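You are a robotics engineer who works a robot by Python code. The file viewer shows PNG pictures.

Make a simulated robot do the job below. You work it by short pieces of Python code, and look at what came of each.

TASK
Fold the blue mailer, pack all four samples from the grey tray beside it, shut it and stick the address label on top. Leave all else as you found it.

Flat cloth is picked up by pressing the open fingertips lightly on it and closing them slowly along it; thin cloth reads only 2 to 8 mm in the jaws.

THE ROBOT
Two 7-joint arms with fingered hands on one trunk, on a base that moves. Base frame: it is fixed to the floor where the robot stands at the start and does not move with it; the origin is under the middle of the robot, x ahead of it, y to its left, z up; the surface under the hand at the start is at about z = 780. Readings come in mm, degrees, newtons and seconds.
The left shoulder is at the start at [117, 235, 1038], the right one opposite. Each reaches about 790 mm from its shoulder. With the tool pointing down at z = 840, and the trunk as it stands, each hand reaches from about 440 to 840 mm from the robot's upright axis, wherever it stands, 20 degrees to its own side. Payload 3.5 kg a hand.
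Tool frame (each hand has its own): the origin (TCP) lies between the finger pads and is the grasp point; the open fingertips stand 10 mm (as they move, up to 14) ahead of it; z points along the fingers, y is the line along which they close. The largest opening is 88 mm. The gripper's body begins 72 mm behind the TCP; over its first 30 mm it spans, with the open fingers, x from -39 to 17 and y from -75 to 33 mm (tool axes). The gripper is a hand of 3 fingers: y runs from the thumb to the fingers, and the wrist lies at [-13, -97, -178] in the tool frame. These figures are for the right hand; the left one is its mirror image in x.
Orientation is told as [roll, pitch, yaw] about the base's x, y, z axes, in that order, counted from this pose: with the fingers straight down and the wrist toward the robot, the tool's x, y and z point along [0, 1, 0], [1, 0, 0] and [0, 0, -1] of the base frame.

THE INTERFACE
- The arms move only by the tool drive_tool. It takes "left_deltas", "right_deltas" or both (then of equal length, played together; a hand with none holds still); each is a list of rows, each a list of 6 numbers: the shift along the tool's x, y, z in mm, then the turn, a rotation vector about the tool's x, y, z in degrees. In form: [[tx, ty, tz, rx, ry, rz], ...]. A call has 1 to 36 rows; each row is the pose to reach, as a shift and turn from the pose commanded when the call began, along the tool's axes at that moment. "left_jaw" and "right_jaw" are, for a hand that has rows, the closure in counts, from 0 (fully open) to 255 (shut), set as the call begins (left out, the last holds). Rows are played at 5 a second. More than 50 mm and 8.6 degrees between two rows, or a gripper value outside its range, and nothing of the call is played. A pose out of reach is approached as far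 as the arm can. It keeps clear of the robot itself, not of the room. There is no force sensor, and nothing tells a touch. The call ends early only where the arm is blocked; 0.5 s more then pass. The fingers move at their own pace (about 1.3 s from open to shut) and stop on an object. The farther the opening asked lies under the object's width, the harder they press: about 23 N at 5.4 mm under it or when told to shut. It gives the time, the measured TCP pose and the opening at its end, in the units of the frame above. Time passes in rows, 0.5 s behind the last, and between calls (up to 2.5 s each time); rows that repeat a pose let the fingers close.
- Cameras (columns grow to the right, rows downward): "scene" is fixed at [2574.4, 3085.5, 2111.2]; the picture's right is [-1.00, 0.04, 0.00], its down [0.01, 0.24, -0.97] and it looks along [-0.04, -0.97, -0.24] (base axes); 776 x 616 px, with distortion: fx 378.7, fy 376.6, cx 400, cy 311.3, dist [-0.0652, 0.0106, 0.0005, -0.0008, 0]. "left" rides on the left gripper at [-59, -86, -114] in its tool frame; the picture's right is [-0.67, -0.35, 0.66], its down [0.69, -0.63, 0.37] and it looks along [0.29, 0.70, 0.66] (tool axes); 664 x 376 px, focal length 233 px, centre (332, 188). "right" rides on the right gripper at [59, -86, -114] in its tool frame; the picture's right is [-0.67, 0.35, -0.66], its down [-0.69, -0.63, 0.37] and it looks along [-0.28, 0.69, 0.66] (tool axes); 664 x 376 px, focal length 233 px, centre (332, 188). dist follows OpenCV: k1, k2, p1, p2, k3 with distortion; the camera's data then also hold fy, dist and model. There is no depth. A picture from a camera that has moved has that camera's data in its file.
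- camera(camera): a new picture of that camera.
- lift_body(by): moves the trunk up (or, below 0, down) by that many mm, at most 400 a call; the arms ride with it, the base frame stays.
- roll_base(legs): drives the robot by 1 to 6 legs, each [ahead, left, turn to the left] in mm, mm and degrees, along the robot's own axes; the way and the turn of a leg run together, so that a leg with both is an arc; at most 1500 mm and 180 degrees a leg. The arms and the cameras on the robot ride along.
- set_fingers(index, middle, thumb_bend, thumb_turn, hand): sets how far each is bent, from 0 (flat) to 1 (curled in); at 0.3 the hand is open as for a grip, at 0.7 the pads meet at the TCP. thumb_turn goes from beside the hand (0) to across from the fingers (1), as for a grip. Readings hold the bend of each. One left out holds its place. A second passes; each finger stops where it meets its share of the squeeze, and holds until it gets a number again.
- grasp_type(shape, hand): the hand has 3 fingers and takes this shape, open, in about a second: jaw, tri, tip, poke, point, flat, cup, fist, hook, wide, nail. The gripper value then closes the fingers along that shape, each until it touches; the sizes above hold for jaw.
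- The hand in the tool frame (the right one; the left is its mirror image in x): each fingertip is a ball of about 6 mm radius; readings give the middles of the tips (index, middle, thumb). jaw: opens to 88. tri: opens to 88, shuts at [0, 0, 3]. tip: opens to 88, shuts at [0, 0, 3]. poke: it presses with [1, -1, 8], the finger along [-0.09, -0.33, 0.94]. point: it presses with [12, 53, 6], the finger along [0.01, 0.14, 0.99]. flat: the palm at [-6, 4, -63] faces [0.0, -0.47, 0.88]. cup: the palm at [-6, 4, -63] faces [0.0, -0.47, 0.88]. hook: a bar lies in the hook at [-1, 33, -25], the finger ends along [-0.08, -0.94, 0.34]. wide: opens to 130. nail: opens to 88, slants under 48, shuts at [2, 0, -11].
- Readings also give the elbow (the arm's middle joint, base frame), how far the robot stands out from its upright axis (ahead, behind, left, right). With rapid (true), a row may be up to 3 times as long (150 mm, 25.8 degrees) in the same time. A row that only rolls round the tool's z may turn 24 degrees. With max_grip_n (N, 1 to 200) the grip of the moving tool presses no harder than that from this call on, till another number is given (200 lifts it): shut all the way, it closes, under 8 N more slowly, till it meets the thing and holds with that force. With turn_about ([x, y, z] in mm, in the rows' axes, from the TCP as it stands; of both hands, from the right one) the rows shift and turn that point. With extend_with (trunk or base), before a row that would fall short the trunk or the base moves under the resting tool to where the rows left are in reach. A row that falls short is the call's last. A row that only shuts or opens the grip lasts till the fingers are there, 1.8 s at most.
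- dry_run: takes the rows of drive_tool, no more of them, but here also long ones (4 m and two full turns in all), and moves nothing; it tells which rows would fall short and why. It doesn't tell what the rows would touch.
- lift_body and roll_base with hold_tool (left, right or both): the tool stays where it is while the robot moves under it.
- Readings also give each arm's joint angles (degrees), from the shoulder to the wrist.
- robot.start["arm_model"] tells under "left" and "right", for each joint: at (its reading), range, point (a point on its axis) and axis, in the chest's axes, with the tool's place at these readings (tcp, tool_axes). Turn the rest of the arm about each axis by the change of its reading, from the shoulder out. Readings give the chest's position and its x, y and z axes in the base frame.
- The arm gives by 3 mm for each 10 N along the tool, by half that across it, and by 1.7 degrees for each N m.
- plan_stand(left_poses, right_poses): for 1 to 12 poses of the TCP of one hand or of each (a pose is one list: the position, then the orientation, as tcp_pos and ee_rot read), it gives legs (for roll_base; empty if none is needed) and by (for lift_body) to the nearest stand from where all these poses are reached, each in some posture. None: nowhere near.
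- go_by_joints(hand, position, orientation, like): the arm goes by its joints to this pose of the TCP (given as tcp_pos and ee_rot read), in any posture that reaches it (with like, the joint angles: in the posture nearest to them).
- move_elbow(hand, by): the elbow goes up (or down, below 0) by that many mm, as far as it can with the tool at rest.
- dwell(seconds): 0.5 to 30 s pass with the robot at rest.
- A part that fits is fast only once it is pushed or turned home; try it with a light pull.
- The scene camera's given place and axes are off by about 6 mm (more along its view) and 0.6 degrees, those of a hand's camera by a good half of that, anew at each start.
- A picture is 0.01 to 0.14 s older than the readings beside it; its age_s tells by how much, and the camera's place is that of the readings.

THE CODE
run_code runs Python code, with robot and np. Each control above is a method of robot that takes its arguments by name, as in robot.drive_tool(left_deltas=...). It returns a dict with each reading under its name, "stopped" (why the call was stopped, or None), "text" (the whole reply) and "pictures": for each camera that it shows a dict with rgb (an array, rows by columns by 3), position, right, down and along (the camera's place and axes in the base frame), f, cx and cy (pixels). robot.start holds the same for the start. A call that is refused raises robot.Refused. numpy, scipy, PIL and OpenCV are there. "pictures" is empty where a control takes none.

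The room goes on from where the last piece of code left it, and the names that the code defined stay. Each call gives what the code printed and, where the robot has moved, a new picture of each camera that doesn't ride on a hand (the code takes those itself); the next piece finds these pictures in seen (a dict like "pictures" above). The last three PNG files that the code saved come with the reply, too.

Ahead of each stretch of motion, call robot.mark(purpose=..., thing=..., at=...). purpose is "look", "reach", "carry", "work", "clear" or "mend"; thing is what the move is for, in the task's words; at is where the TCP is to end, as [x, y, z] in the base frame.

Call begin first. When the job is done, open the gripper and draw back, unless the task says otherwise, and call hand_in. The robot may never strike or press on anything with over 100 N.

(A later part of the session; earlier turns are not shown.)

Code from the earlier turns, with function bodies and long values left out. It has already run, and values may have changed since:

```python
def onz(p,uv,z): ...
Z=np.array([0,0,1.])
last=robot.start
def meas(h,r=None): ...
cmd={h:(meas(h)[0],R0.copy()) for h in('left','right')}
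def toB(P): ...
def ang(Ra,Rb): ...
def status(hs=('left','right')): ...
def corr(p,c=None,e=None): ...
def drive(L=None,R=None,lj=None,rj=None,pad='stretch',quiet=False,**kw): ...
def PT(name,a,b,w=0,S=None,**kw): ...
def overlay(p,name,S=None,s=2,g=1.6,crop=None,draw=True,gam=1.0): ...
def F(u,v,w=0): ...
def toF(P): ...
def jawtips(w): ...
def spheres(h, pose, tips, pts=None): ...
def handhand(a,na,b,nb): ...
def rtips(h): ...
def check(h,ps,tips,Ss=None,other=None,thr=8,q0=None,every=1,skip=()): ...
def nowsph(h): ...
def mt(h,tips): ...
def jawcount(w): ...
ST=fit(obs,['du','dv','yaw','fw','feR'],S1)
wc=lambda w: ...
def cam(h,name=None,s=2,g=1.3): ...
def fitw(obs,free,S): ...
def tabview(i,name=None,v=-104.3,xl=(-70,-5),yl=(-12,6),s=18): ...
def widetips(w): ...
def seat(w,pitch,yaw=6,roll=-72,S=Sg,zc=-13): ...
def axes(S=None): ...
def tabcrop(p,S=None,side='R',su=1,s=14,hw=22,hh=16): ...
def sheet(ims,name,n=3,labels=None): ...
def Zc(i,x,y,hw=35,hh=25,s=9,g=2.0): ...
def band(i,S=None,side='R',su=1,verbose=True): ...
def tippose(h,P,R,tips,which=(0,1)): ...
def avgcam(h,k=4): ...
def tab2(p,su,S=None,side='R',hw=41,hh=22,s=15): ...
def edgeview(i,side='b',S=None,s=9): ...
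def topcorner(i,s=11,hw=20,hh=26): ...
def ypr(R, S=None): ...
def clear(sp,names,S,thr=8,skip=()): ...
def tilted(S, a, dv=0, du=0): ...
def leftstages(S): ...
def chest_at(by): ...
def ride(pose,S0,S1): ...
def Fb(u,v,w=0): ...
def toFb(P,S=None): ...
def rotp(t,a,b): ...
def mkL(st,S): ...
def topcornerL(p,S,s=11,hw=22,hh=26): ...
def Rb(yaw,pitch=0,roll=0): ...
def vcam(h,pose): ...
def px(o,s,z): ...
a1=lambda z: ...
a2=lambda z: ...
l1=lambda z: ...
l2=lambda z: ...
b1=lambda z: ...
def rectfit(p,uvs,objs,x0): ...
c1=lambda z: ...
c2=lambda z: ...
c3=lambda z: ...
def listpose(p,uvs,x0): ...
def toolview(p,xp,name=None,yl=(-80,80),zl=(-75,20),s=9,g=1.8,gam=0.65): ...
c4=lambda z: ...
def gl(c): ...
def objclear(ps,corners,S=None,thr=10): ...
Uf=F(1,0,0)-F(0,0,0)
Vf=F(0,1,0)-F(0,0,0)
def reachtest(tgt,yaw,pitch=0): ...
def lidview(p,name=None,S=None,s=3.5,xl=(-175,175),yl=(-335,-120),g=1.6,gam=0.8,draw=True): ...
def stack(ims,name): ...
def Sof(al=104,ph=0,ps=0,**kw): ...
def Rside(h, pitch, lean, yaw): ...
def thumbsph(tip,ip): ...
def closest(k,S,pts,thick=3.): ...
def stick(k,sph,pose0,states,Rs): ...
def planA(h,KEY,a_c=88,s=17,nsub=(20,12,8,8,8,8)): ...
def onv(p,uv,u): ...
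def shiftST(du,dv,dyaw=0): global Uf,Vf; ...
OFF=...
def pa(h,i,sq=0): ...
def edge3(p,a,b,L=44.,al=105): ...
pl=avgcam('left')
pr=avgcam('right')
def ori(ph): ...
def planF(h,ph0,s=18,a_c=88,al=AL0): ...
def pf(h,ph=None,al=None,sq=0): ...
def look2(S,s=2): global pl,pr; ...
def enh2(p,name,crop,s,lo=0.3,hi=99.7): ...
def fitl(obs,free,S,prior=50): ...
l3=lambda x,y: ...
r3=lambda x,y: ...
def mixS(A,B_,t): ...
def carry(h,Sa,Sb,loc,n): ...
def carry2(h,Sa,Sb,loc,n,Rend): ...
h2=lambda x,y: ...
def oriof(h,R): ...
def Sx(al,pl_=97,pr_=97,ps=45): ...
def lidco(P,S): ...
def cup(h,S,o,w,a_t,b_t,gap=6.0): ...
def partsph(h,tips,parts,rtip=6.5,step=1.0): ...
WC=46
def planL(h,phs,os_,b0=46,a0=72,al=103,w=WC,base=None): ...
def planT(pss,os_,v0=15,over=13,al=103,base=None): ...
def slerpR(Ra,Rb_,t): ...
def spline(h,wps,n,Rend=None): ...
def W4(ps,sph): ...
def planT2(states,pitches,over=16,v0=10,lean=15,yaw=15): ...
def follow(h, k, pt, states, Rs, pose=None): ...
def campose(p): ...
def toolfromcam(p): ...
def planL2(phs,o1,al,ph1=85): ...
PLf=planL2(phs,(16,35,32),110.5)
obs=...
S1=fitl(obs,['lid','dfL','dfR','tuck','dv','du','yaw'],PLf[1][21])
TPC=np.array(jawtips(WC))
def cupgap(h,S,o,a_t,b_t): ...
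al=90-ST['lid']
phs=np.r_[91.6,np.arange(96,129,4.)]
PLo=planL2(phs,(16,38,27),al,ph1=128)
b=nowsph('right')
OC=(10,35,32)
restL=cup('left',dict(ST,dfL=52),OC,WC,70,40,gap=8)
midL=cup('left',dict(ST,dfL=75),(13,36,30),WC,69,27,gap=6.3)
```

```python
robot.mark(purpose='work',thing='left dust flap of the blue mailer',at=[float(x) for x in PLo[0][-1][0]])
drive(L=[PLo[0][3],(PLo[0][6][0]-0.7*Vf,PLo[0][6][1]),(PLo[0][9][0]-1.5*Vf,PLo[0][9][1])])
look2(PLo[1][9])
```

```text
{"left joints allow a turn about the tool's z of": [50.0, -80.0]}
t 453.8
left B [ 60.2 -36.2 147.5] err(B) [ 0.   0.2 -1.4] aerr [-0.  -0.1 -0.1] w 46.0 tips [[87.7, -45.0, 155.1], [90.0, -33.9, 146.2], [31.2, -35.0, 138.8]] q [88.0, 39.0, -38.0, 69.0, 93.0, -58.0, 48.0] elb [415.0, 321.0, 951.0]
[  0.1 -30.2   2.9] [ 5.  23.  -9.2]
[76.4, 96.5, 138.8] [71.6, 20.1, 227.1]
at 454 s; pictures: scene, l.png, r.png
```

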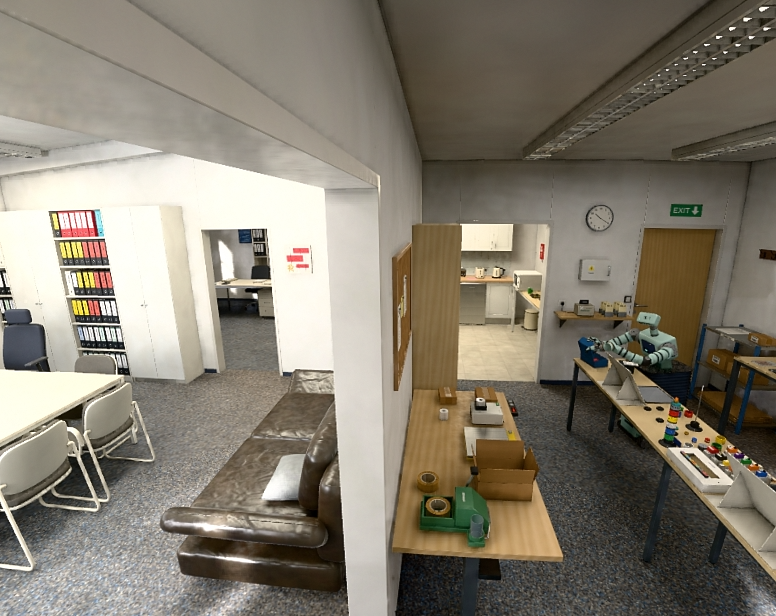

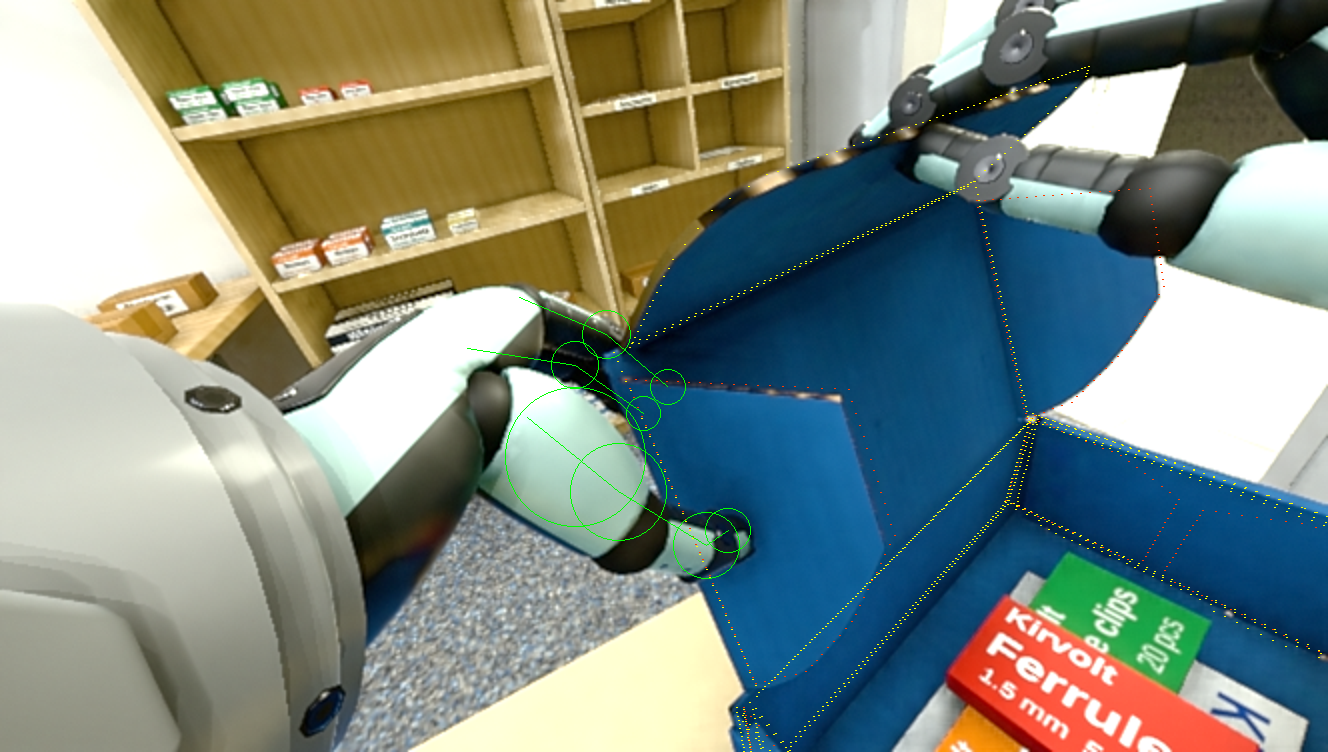

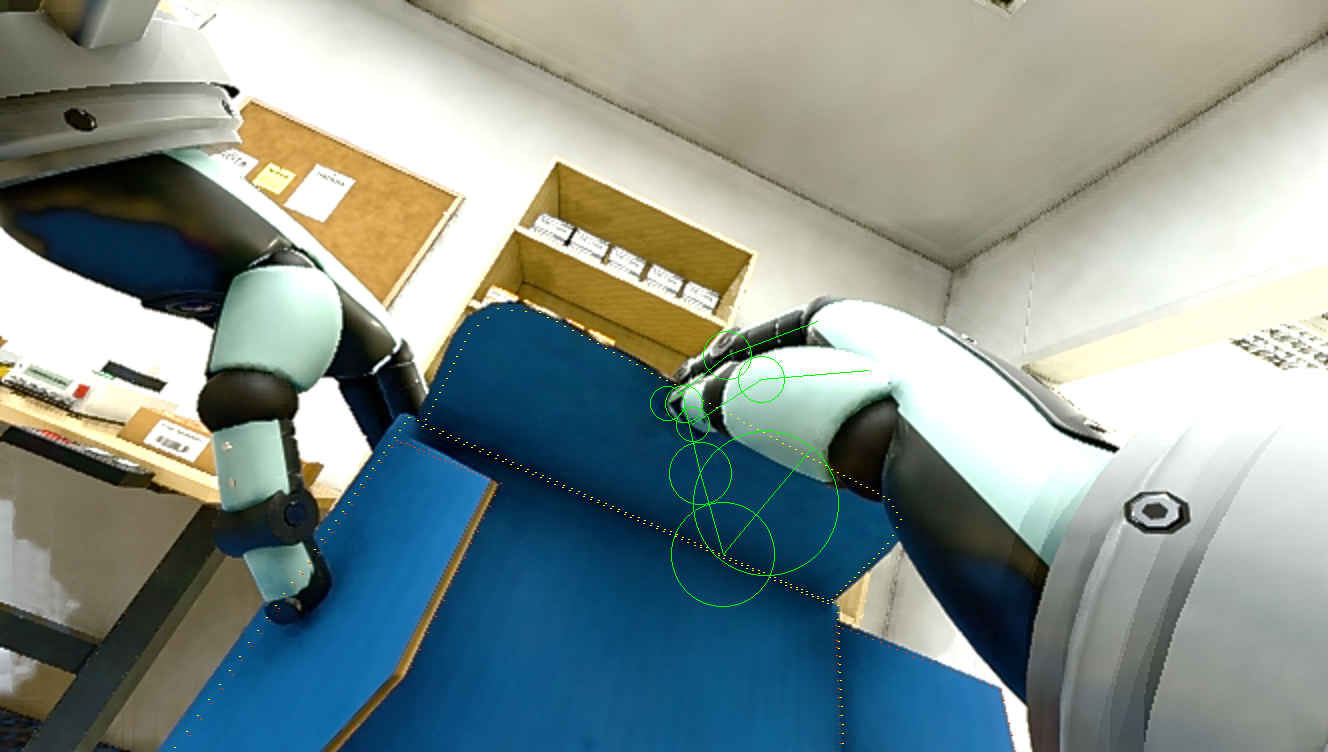

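```python
OFF['left']=0.7*Uf+0.5*Vf+1.8*Z
robot.mark(purpose='clear',thing='left dust flap of the blue mailer',at=[float(x) for x in restL[0]])
Ls=[PLo[0][4],PLo[0][0],(midL[0]+OFF['left'],midL[1]),((midL[0]+restL[0])/2+OFF['left']+2*Uf,slerpR(midL[1],restL[1],.5)),(restL[0]+OFF['left'],restL[1])]
drive(L=Ls)
look2(dict(ST,dfL=58))
```

```text
{"left joints allow a turn about the tool's z of": [40.0, -80.0]}
t 455.8
left B [ 46.   -6.5 148.5] err(B) [ 1.2 -0.9 -1.6] aerr [0.1 0.  0.1] w 45.0 tips [[72.3, -19.7, 153.5], [75.7, -8.4, 145.3], [18.3, 0.4, 143.0]] q [91.0, 40.0, -36.0, 62.0, 108.0, -71.0, 36.0] elb [419.0, 327.0, 966.0]
[ -0.4 -29.1   1.5] [  9.2  24.3 -10.5]
[70.6, 133.8, 143.0] [70.0, 23.8, 229.9]
at 456 s; pictures: scene, l.png, r.png
```

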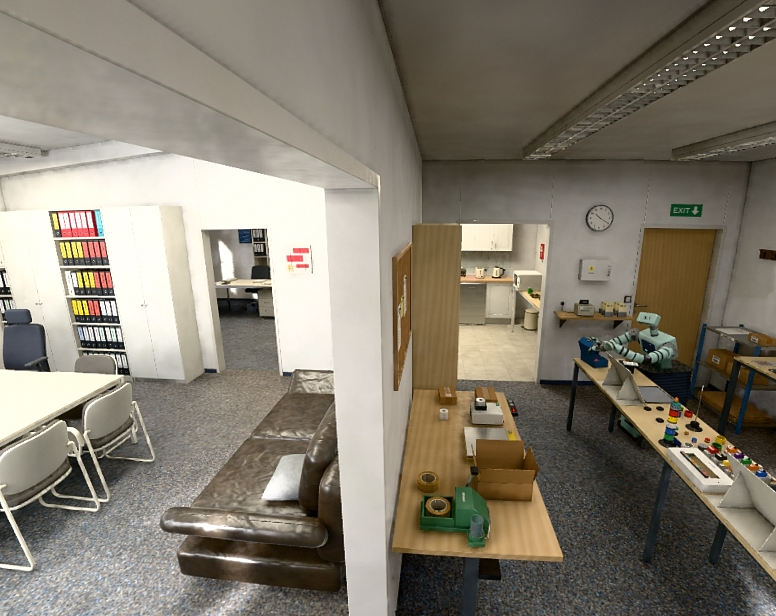

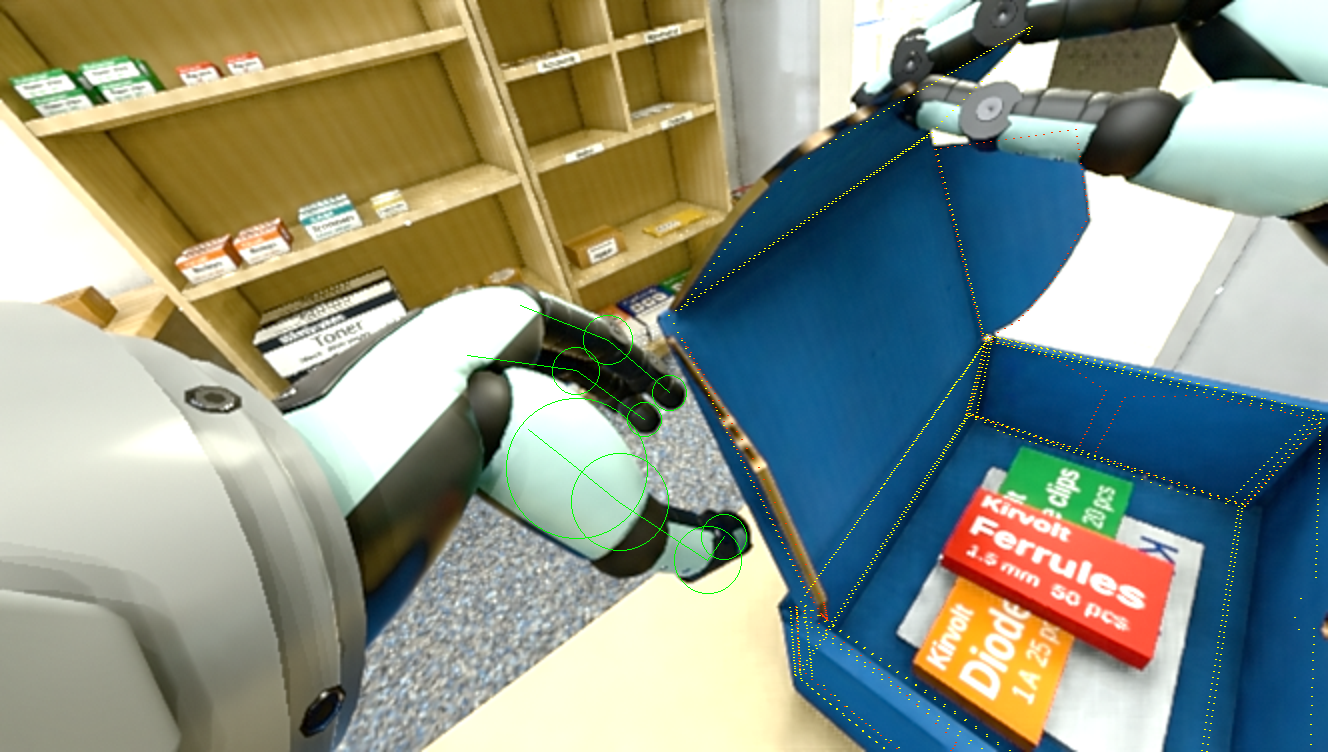

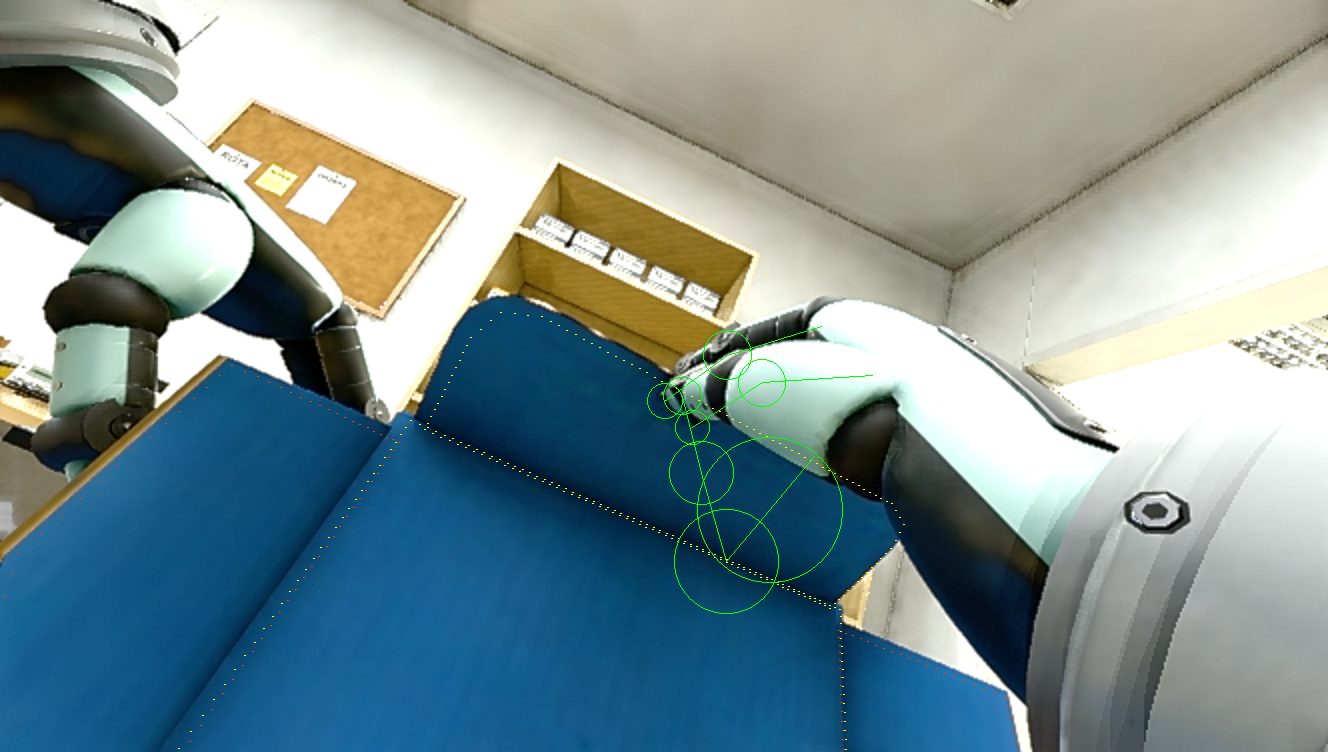

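```python
ST.update(dfL=58,dfR=58,tuck=62); oR=oriof('right',cmd['right'][1]); print(oR)
sphC=partsph('right',TPC,('idx','mid'),6.6)
pss=[62,70,80,90,100,108,114]; als=[111.7,111,110,109,108,107.5,107]
stsT=[dict(ST,lid=90-a_,tuck=p_) for a_,p_ in zip(np.interp(np.arange(62,114.1,2),pss,als),np.arange(62,114.1,2))]
psT,info=stick('tuck',sphC,meas('right'),stsT,[cmd['right'][1]]*len(stsT)); dT=cmd['right'][0]-psT[0][0]; print('offset',toF(F(0,0)+dT),[(i[0],i[1][0]) for i in info[::5]])
psT=[(p_+dT,R_) for p_,R_ in psT]; check('right',psT,TPC,Ss=stsT,thr=10,every=8)
Sr=dict(ST,lid=-17,tuck=42)
restR=cup('right',dict(Sr,dfR=52),OC,WC,70,40,gap=9)
print(toF(psT[0][0]),toF(psT[-1][0]),toF(restR[0]),ang(cmd['right'][1],restR[1]))
check('right',[restR],TPC,Ss=[Sr],thr=12)
sv=cmd['right']; cmd['right']=psT[4]
Rs2=spline('right',[F(38,-25,222),F(48,-95,228),F(80,-150,200),F(97,-140,163),restR[0]],12,restR[1]); cmd['right']=sv
check('right',Rs2,TPC,Ss=Sr,thr=16)
```

```text
[70.  15.   8.7]
offset [-2.6  0.8 -5.8] [(56, np.float64(324.5)), (122, np.float64(308.5)), (122, np.float64(307.2)), (122, np.float64(305.9)), (122, np.float64(304.7)), (122, np.float64(303.4))]
0 [69, 33, -39, 101, -17, -62, 105]  ez 848 {'idx-tuck': -5.4, 'mid-tuck': -5.3} 
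8 [67, 33, -39, 104, -17, -65, 105]  ez 838 {'idx-tuck': -4.2, 'mid-tuck': -5.7} 
16 [65, 33, -39, 106, -19, -65, 106]  ez 830 {'idx-tuck': -3.0, 'mid-tuck': -5.7} 
24 [64, 33, -40, 107, -21, -65, 107]  ez 824 {'idx-tuck': -1.5, 'mid-tuck': -5.1} 
26 [63, 33, -40, 107, -21, -65, 107]  ez 822 {'idx-tuck': -1.1, 'mid-tuck': -4.8} 
[ 74.   22.7 200. ] [ 46.4  22.9 165.9] [  89.3 -123.1  148. ] 75.14579815801324
0 [99, 53, -58, 42, 150, -77, 5]  ez 1015 {'thb-dfR': 7.6} 
0 [68, 40, -35, 111, -1, -64, 99]  ez 859 {'idx-tuck': 10.3, 'mid-tuck': 8.9} 
1 [68, 48, -32, 114, 13, -63, 96]  ez 884 {'idx-tuck': 15.9, 'mid-tuck': 12.6} 
2 [70, 56, -31, 114, 26, -57, 92]  ez 915 {'mid-tuck': 11.3} 
3 [72, 64, -33, 111, 38, -48, 86]  ez 948 {'idx-tuck': 9.6, 'mid-tuck': 4.9} 
4 [77, 72, -39, 105, 53, -37, 74]  ez 983 {'idx-tuck': 4.2, 'mid-tuck': 8.8} 
5 [85, 77, -50, 97, 76, -28, 54]  ez 1017 {} 
6 [89, 76, -55, 88, 105, -29, 28]  ez 1026 {'thb-dfR': 13.2} 
7 [89, 72, -53, 79, 122, -39, 14]  ez 1017 {} 
8 [90, 66, -51, 68, 131, -50, 8]  ez 1009 {} 
9 [92, 61, -52, 58, 137, -60, 6]  ez 1005 {} 
10 [95, 56, -52, 50, 142, -70, 6]  ez 1006 {} 
11 [97, 52, -53, 42, 146, -79, 7]  ez 1009 {'idx-lid': 12.0, 'thb-dfR': 7.6, 'idx-dfR': 12.0}
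at 456 s; pictures: none, as the robot has not moved
```

```python
OCR=(14,35,27)
restR=cup('right',dict(Sr,dfR=52),OCR,WC,70,40,gap=9); preR=(restR[0]-12*Vf+8*Z+4*Uf,restR[1])
fold=[psT[1],psT[5],psT[10],psT[15],psT[20],psT[24],psT[17],psT[9],psT[2]]
sv=cmd['right']; cmd['right']=fold[-1]
Rs2=spline('right',[F(36,-20,222),F(34,-100,226),F(68,-160,200),preR[0]],11,restR[1]); cmd['right']=sv
check('right',Rs2,TPC,Ss=Sr,thr=16)
robot.mark(purpose='work',thing='tuck of the blue mailer',at=[float(x) for x in psT[24][0]])
drive(R=fold[:6],rj=jawcount(WC))
print(rtips('right').round(1))
look2(stsT[24])
```

```text
0 [68, 40, -35, 111, -1, -65, 99]  ez 860 {'idx-tuck': 9.6, 'mid-tuck': 8.3} 
1 [68, 47, -32, 116, 14, -64, 96]  ez 881 {} 
2 [68, 56, -30, 116, 27, -59, 93]  ez 909 {} 
3 [69, 65, -30, 114, 38, -50, 87]  ez 941 {} 
4 [72, 73, -34, 108, 52, -39, 77]  ez 975 {} 
5 [79, 78, -44, 100, 74, -30, 58]  ez 1007 {} 
6 [84, 78, -50, 91, 102, -30, 33]  ez 1019 {} 
7 [85, 74, -49, 82, 118, -39, 20]  ez 1012 {} 
8 [87, 69, -48, 73, 127, -49, 15]  ez 1005 {} 
9 [89, 64, -49, 64, 133, -59, 13]  ez 1002 {} 
10 [93, 57, -50, 52, 138, -69, 11]  ez 1002 {} 
{"right joints allow a turn about the tool's z of": [70.0, -310.0]}
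t 457.5
right B [  12.7 -112.   169.5] err(B) [-3.8  1.   0.8] aerr [-0.3 -0.4  0.1] w 64.4 tips [[33.4, -112.8, 213.7], [36.8, -124.3, 208.1], [3.9, -106.7, 142.4]] q [63.0, 32.0, -39.0, 108.0, -21.0, -66.0, 106.0] elb [355.0, -333.0, 822.0]
[[  3.6  48.6   3. ]
 [ -9.4  46.1   3.1]
 [  0.9 -28.8   3.4]]
[ -0.4 -29.1   1.5] [  0.9 -28.8   3.4]
[70.8, 134.1, 142.5] [35.8, 31.4, 142.4]
at 459 s; pictures: scene, l.png, r.png
```

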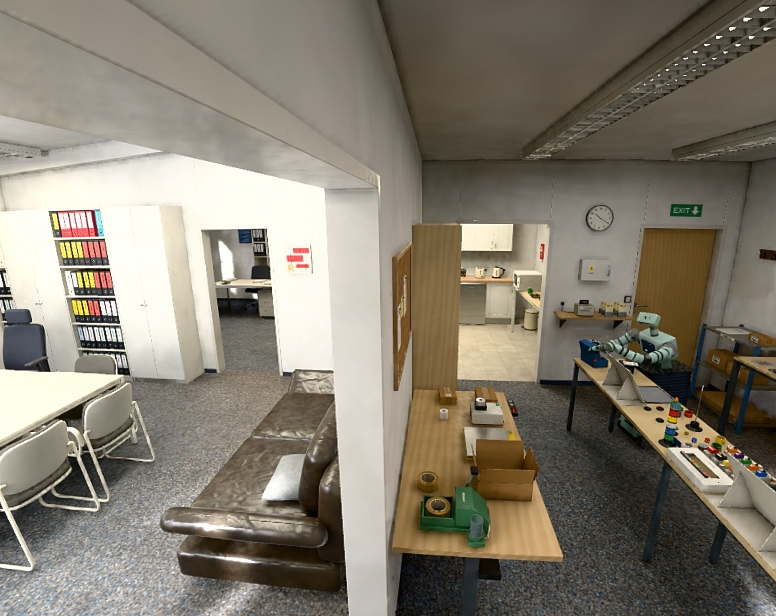

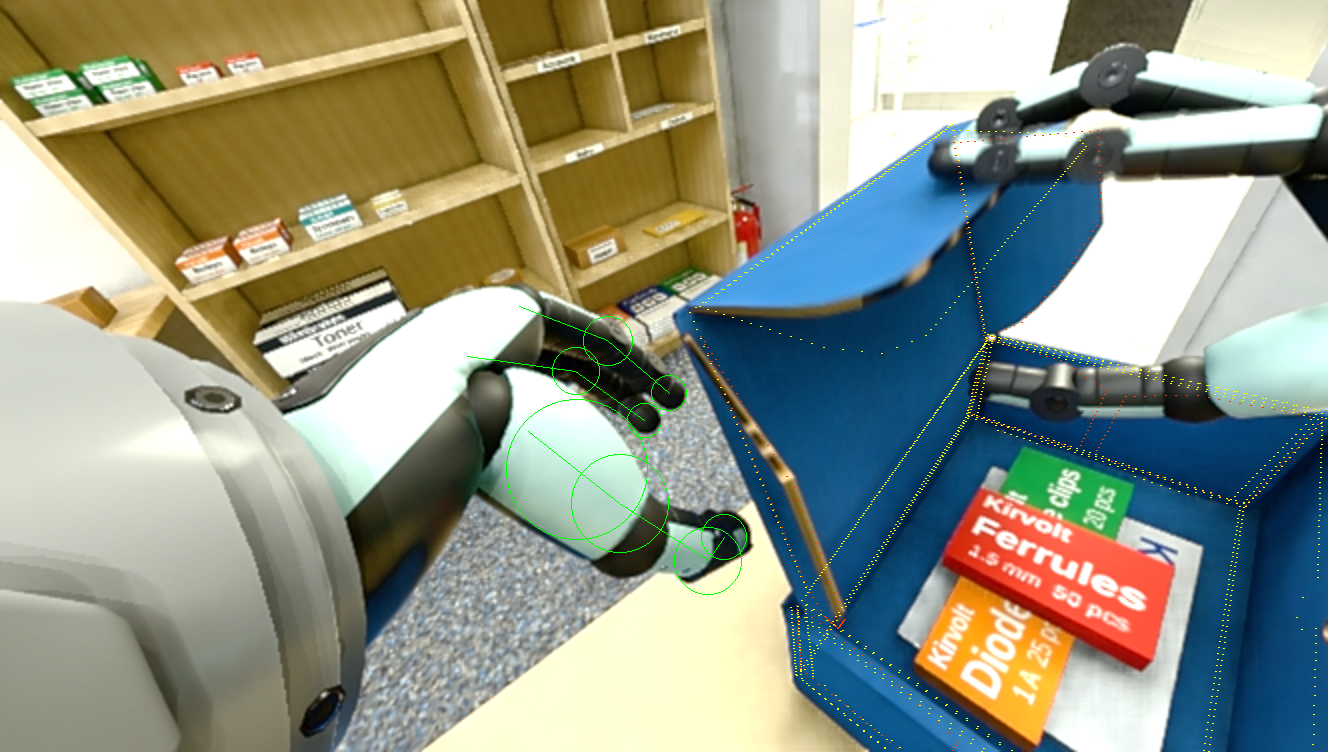

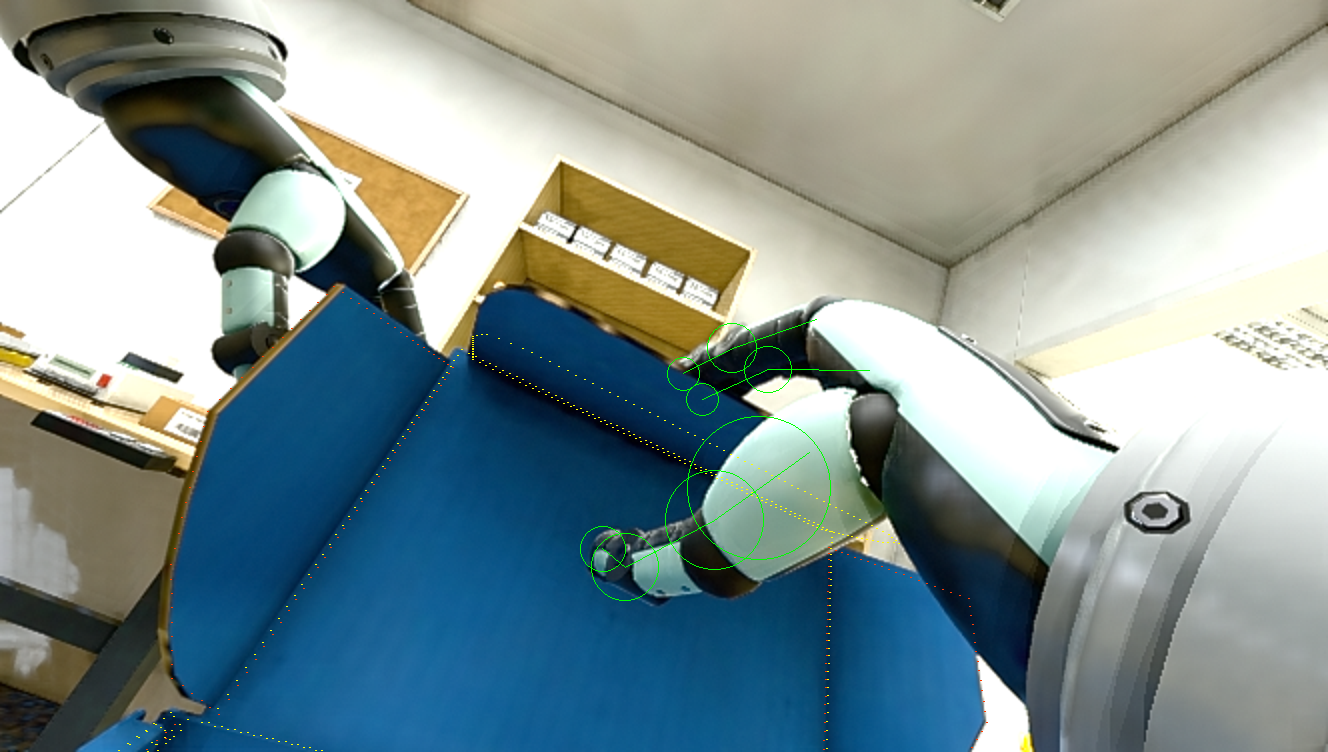

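```python
look2(dict(stsT[24],tuck=97,lid=-18.5))
```

```text
[ -0.4 -29.1   1.5] [  0.9 -28.8   3.4]
[70.8, 134.1, 142.5] [35.8, 31.4, 142.4]
at 462 s; pictures: l.png, r.png
```

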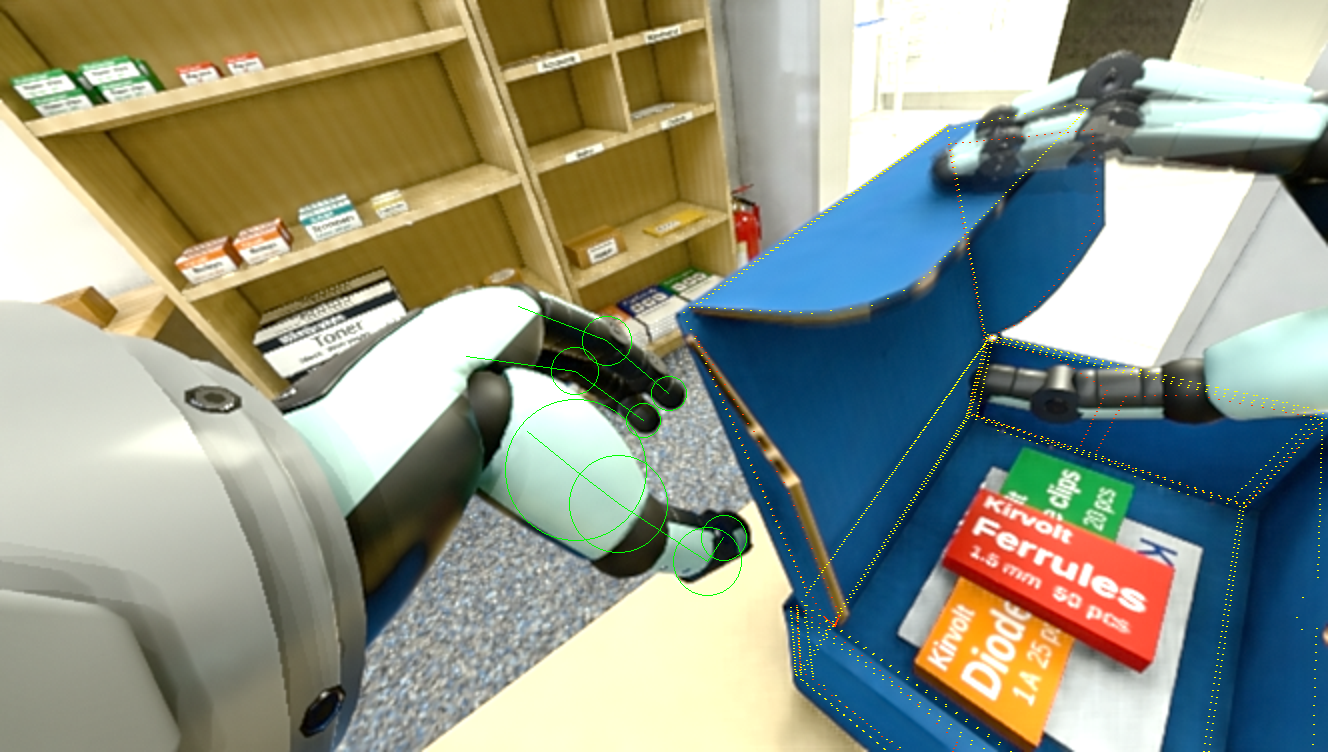

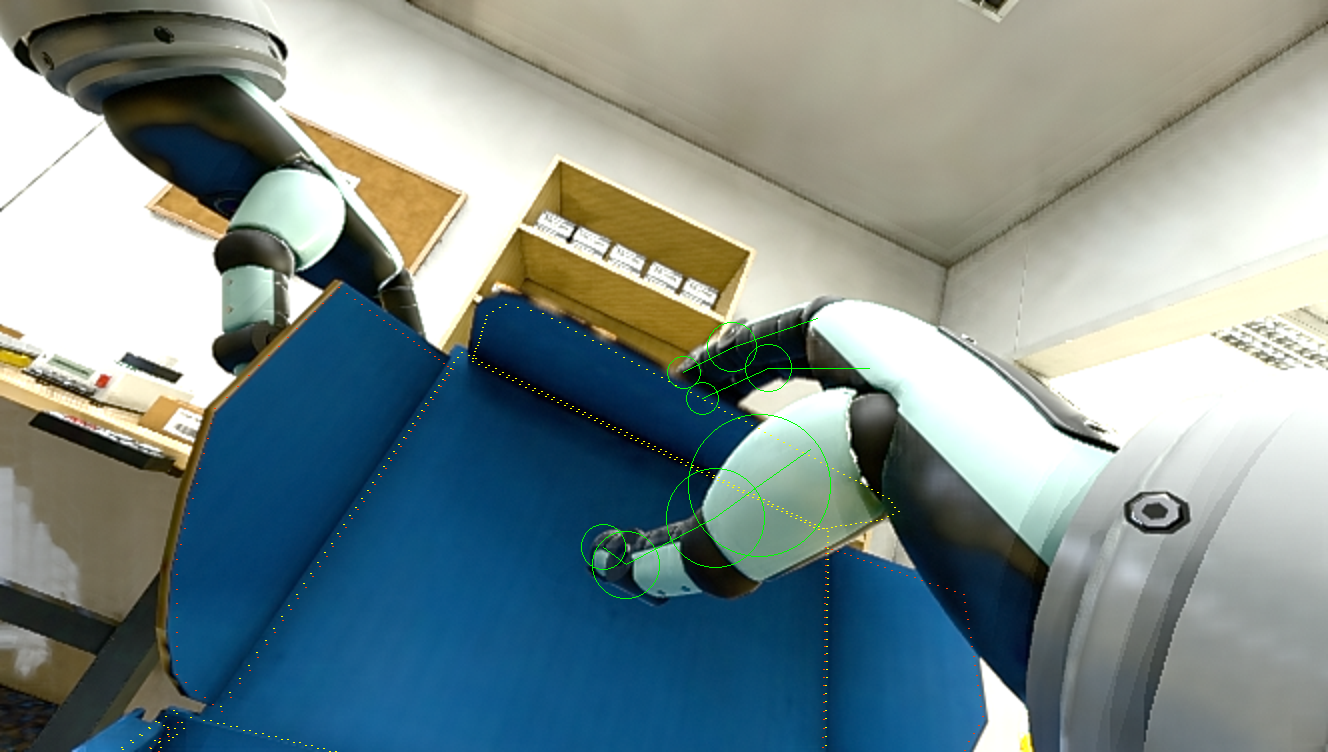

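```python
p_,R_=cmd['right']
fold2=[(p_-6*Z,R_),(p_-11*Z+0.5*Uf,R_),psT[22],psT[11],psT[2]]
robot.mark(purpose='work',thing='tuck of the blue mailer',at=[float(x) for x in fold2[1][0]])
drive(R=fold2[:2],quiet=True); print(rtips('right').round(1)); pk=cam('left')
robot.mark(purpose='reach',thing='right dust flap of the blue mailer',at=[float(x) for x in preR[0]])
drive(R=fold2[2:]+Rs2)
look2(Sr); overlay(pk,'k.png',S=dict(Sr,tuck=110),crop=(300,0,664,250),s=3);None
```

```text
{"right joints allow a turn about the tool's z of": [80.0, -310.0]}
[[  5.   37.5   3.4]
 [-11.1  44.2   2.7]
 [ -0.4 -29.4   3.1]]
{"right joints allow a turn about the tool's z of": [90.0, -30.0]}
t 467.8
right B [  92.  -261.1  160.2] err(B) [-1.9  1.3  2.5] aerr [ 0.1 -0.1  0.1] w 46.7 tips [[112.9, -241.4, 165.8], [120.4, -249.6, 157.8], [66.9, -274.0, 151.6]] q [91.0, 58.0, -46.0, 55.0, 136.0, -70.0, 14.0] elb [386.0, -403.0, 1000.0]
[ -0.4 -29.1   1.5] [ -0.4 -29.4   3.1]
[71.1, 132.2, 142.7] [65.4, -144.8, 151.6]
at 468 s; pictures: scene, l.png, r.png, k.png
```

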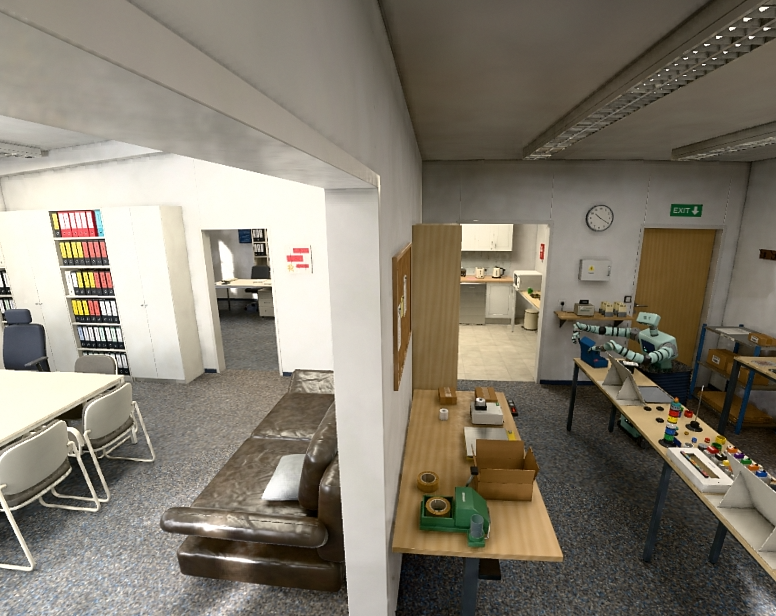

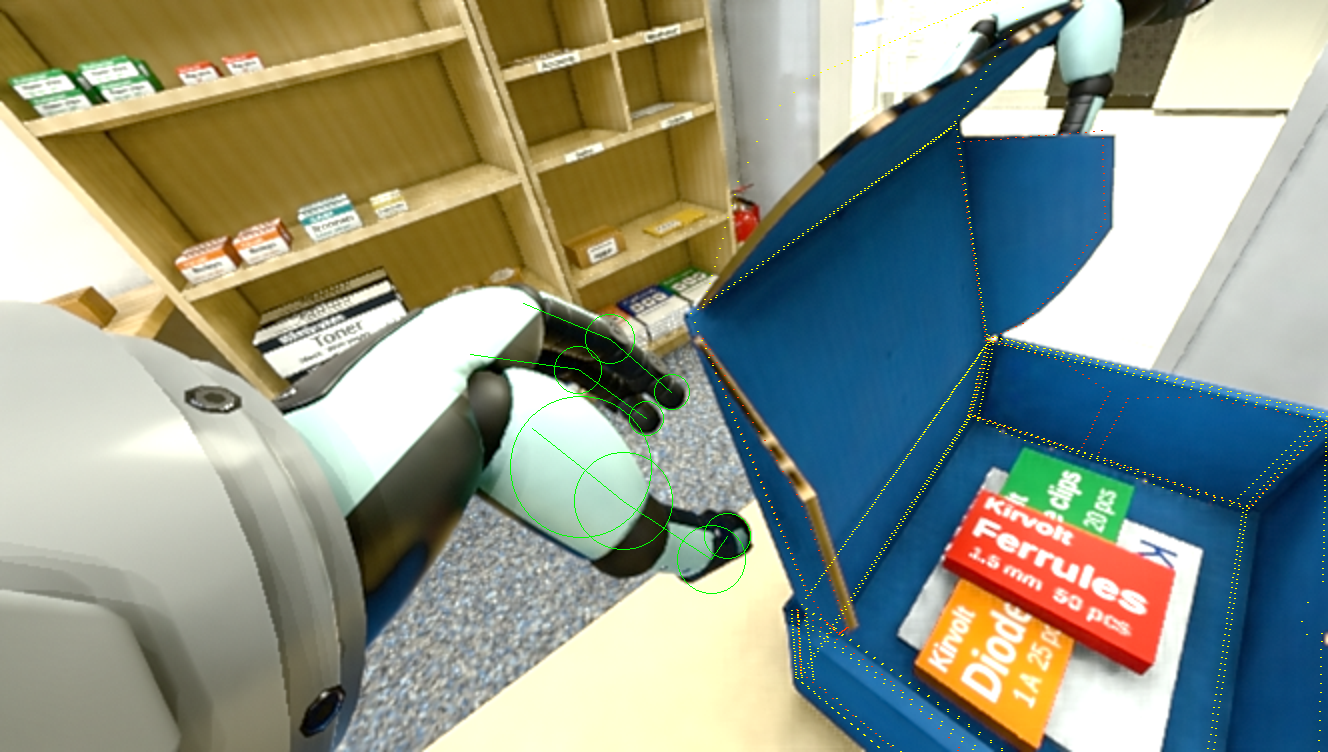

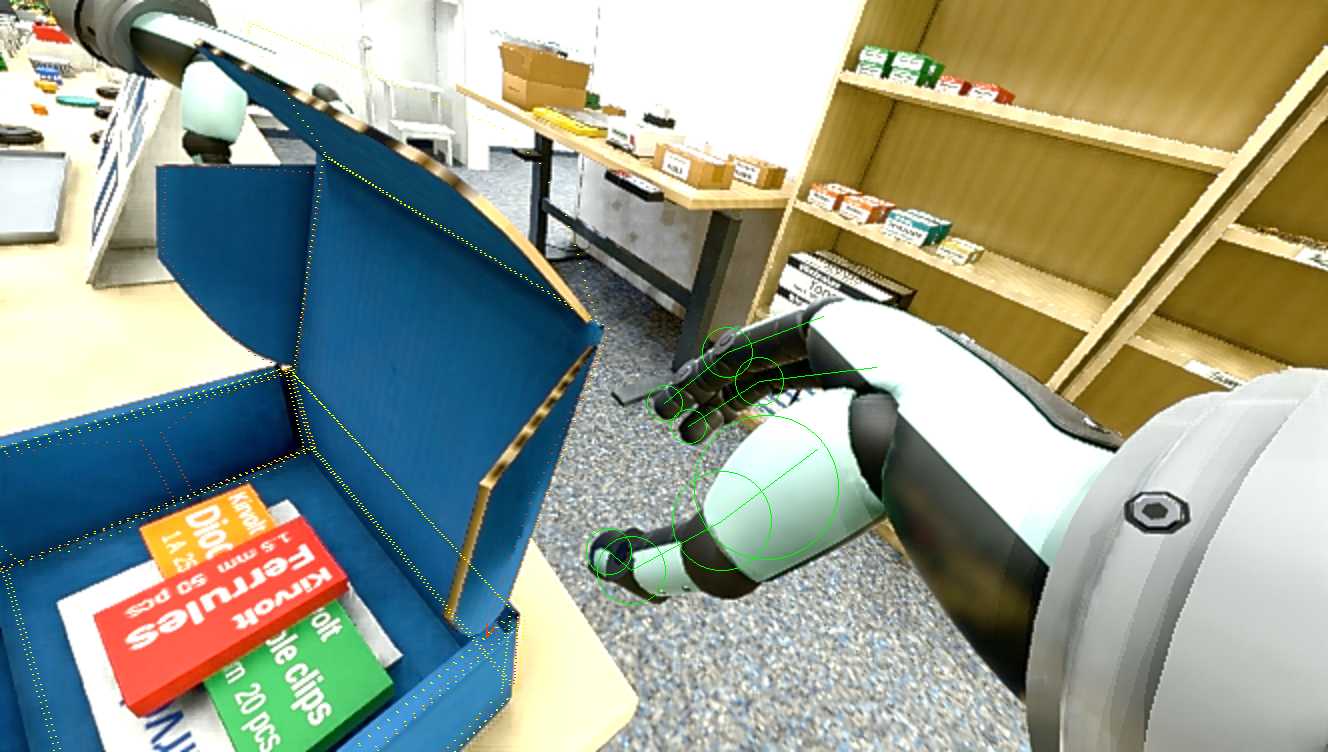

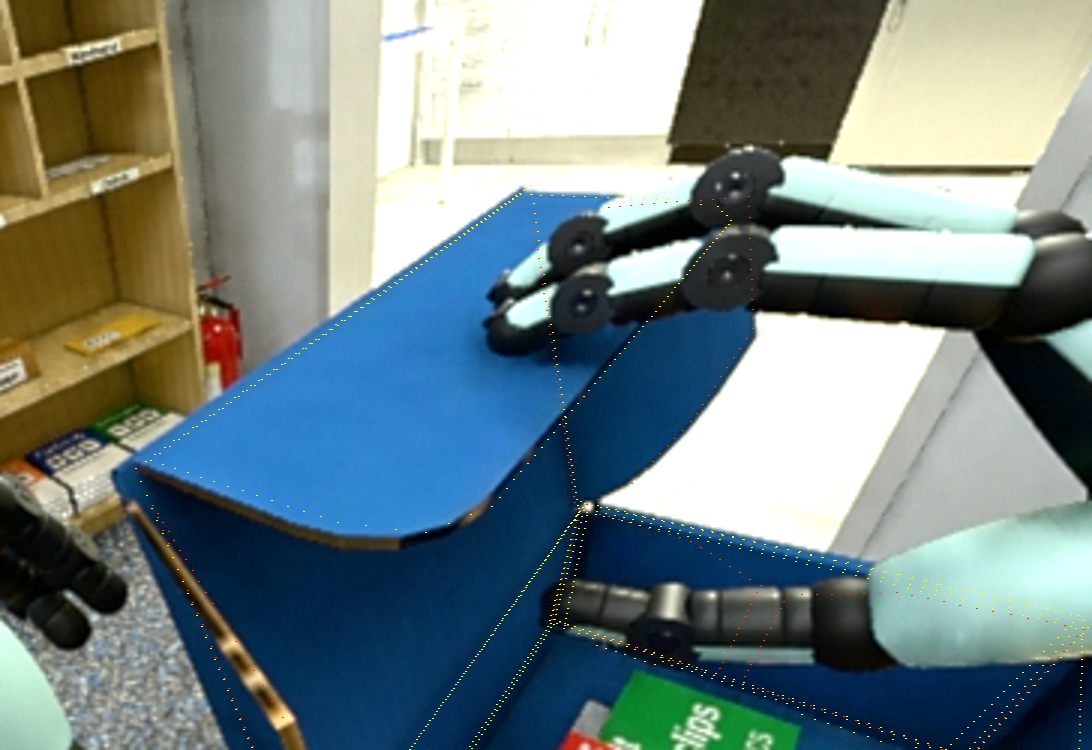

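```python
obs=[(pl,h2(816,494),'dfL',(236,160,0)),(pl,h2(857,625),'dfL',(192,160,0)),(pl,h2(688,314),'lid',(264,101.5,-3)),(pl,h2(992,340),'lid',(136,-103,0)),(pl,h2(783,603),'bw',(135,109,-3)),(pl,h2(1111,227),'dfR',(192,-160,0)),(pl,h2(1113,137),'dfR',(236,-160,0)),(pl,h2(1246,507),'floor',(-66,-105,0)),(pl,h2(961,121),'lid',(264,-101.5,0)),
(pl,h2(800,203),'tuck',(264,96,0),(306,95,0)),(pl,h2(1020,70),'tuck',(264,-96,0),(306,-95,0)),
(pr,h2(158,167),'dfL',(236,160,0)),(pr,h2(158,255),'dfL',(192,160,0)),(pr,h2(603,326),'lid',(264,-101.5,-3)),(pr,h2(480,484),'dfR',(236,-160,0)),(pr,h2(446,616),'dfR',(192,-160,0)),(pr,h2(519,615),'bw',(135,-109,-3)),(pr,h2(286,368),'lid',(136,103,0)),(pr,h2(320,150),'lid',(264,101.5,0)),(pr,h2(500,236),'tuck',(264,-96,0),(306,-95,0)),(pr,h2(250,98),'tuck',(264,96,0),(306,95,0))]
S1=fitl(obs,['lid','dfL','dfR','tuck','dv','du','yaw'],dict(Sr,tuck=60))
ST.update({k:S1[k] for k in ('lid','dfL','dfR','tuck','dv','du','yaw')}); shiftST(0,0)
overlay(pl,'l.png',crop=(330,0,664,376),s=3);overlay(pr,'r.png',crop=(0,0,334,376),s=3)
print([toB(PT('floor',a,b,-2)).round().tolist() for a,b in ((70,113),(-70,113),(-70,-113),(70,-113))])
print('table corner',toB(onz(corr(pr),np.array(h2(640,700)),780)))
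```

```text
{'lid': -15.6, 'dfL': 61.7, 'dfR': 66.9, 'tuck': 60.3, 'dv': -142.9, 'du': -24.9, 'yaw': 10.7} res [-0.4  0.4  1.   0.6 -1.  -0.1 -2.1  0.5  1.8  1.1  2.4  0.2  2.2 -1.
  0.   4.9  0.8  0.4 -1.  -0.5 -0.  -0.8  0.4  0.6  1.8  1.   1.7 -0.4
 -0.4 -1.1  1.3 -2.1  4.   0.7 -0.9  1.1 -1.2 -0.3]
[[23.0, -19.0, -2.0], [-115.0, -45.0, -2.0], [-73.0, -267.0, -2.0], [65.0, -241.0, -2.0]]
table corner [ 108.53261713 -280.87078883   -2.        ]
at 468 s; pictures: l.png, r.png
```

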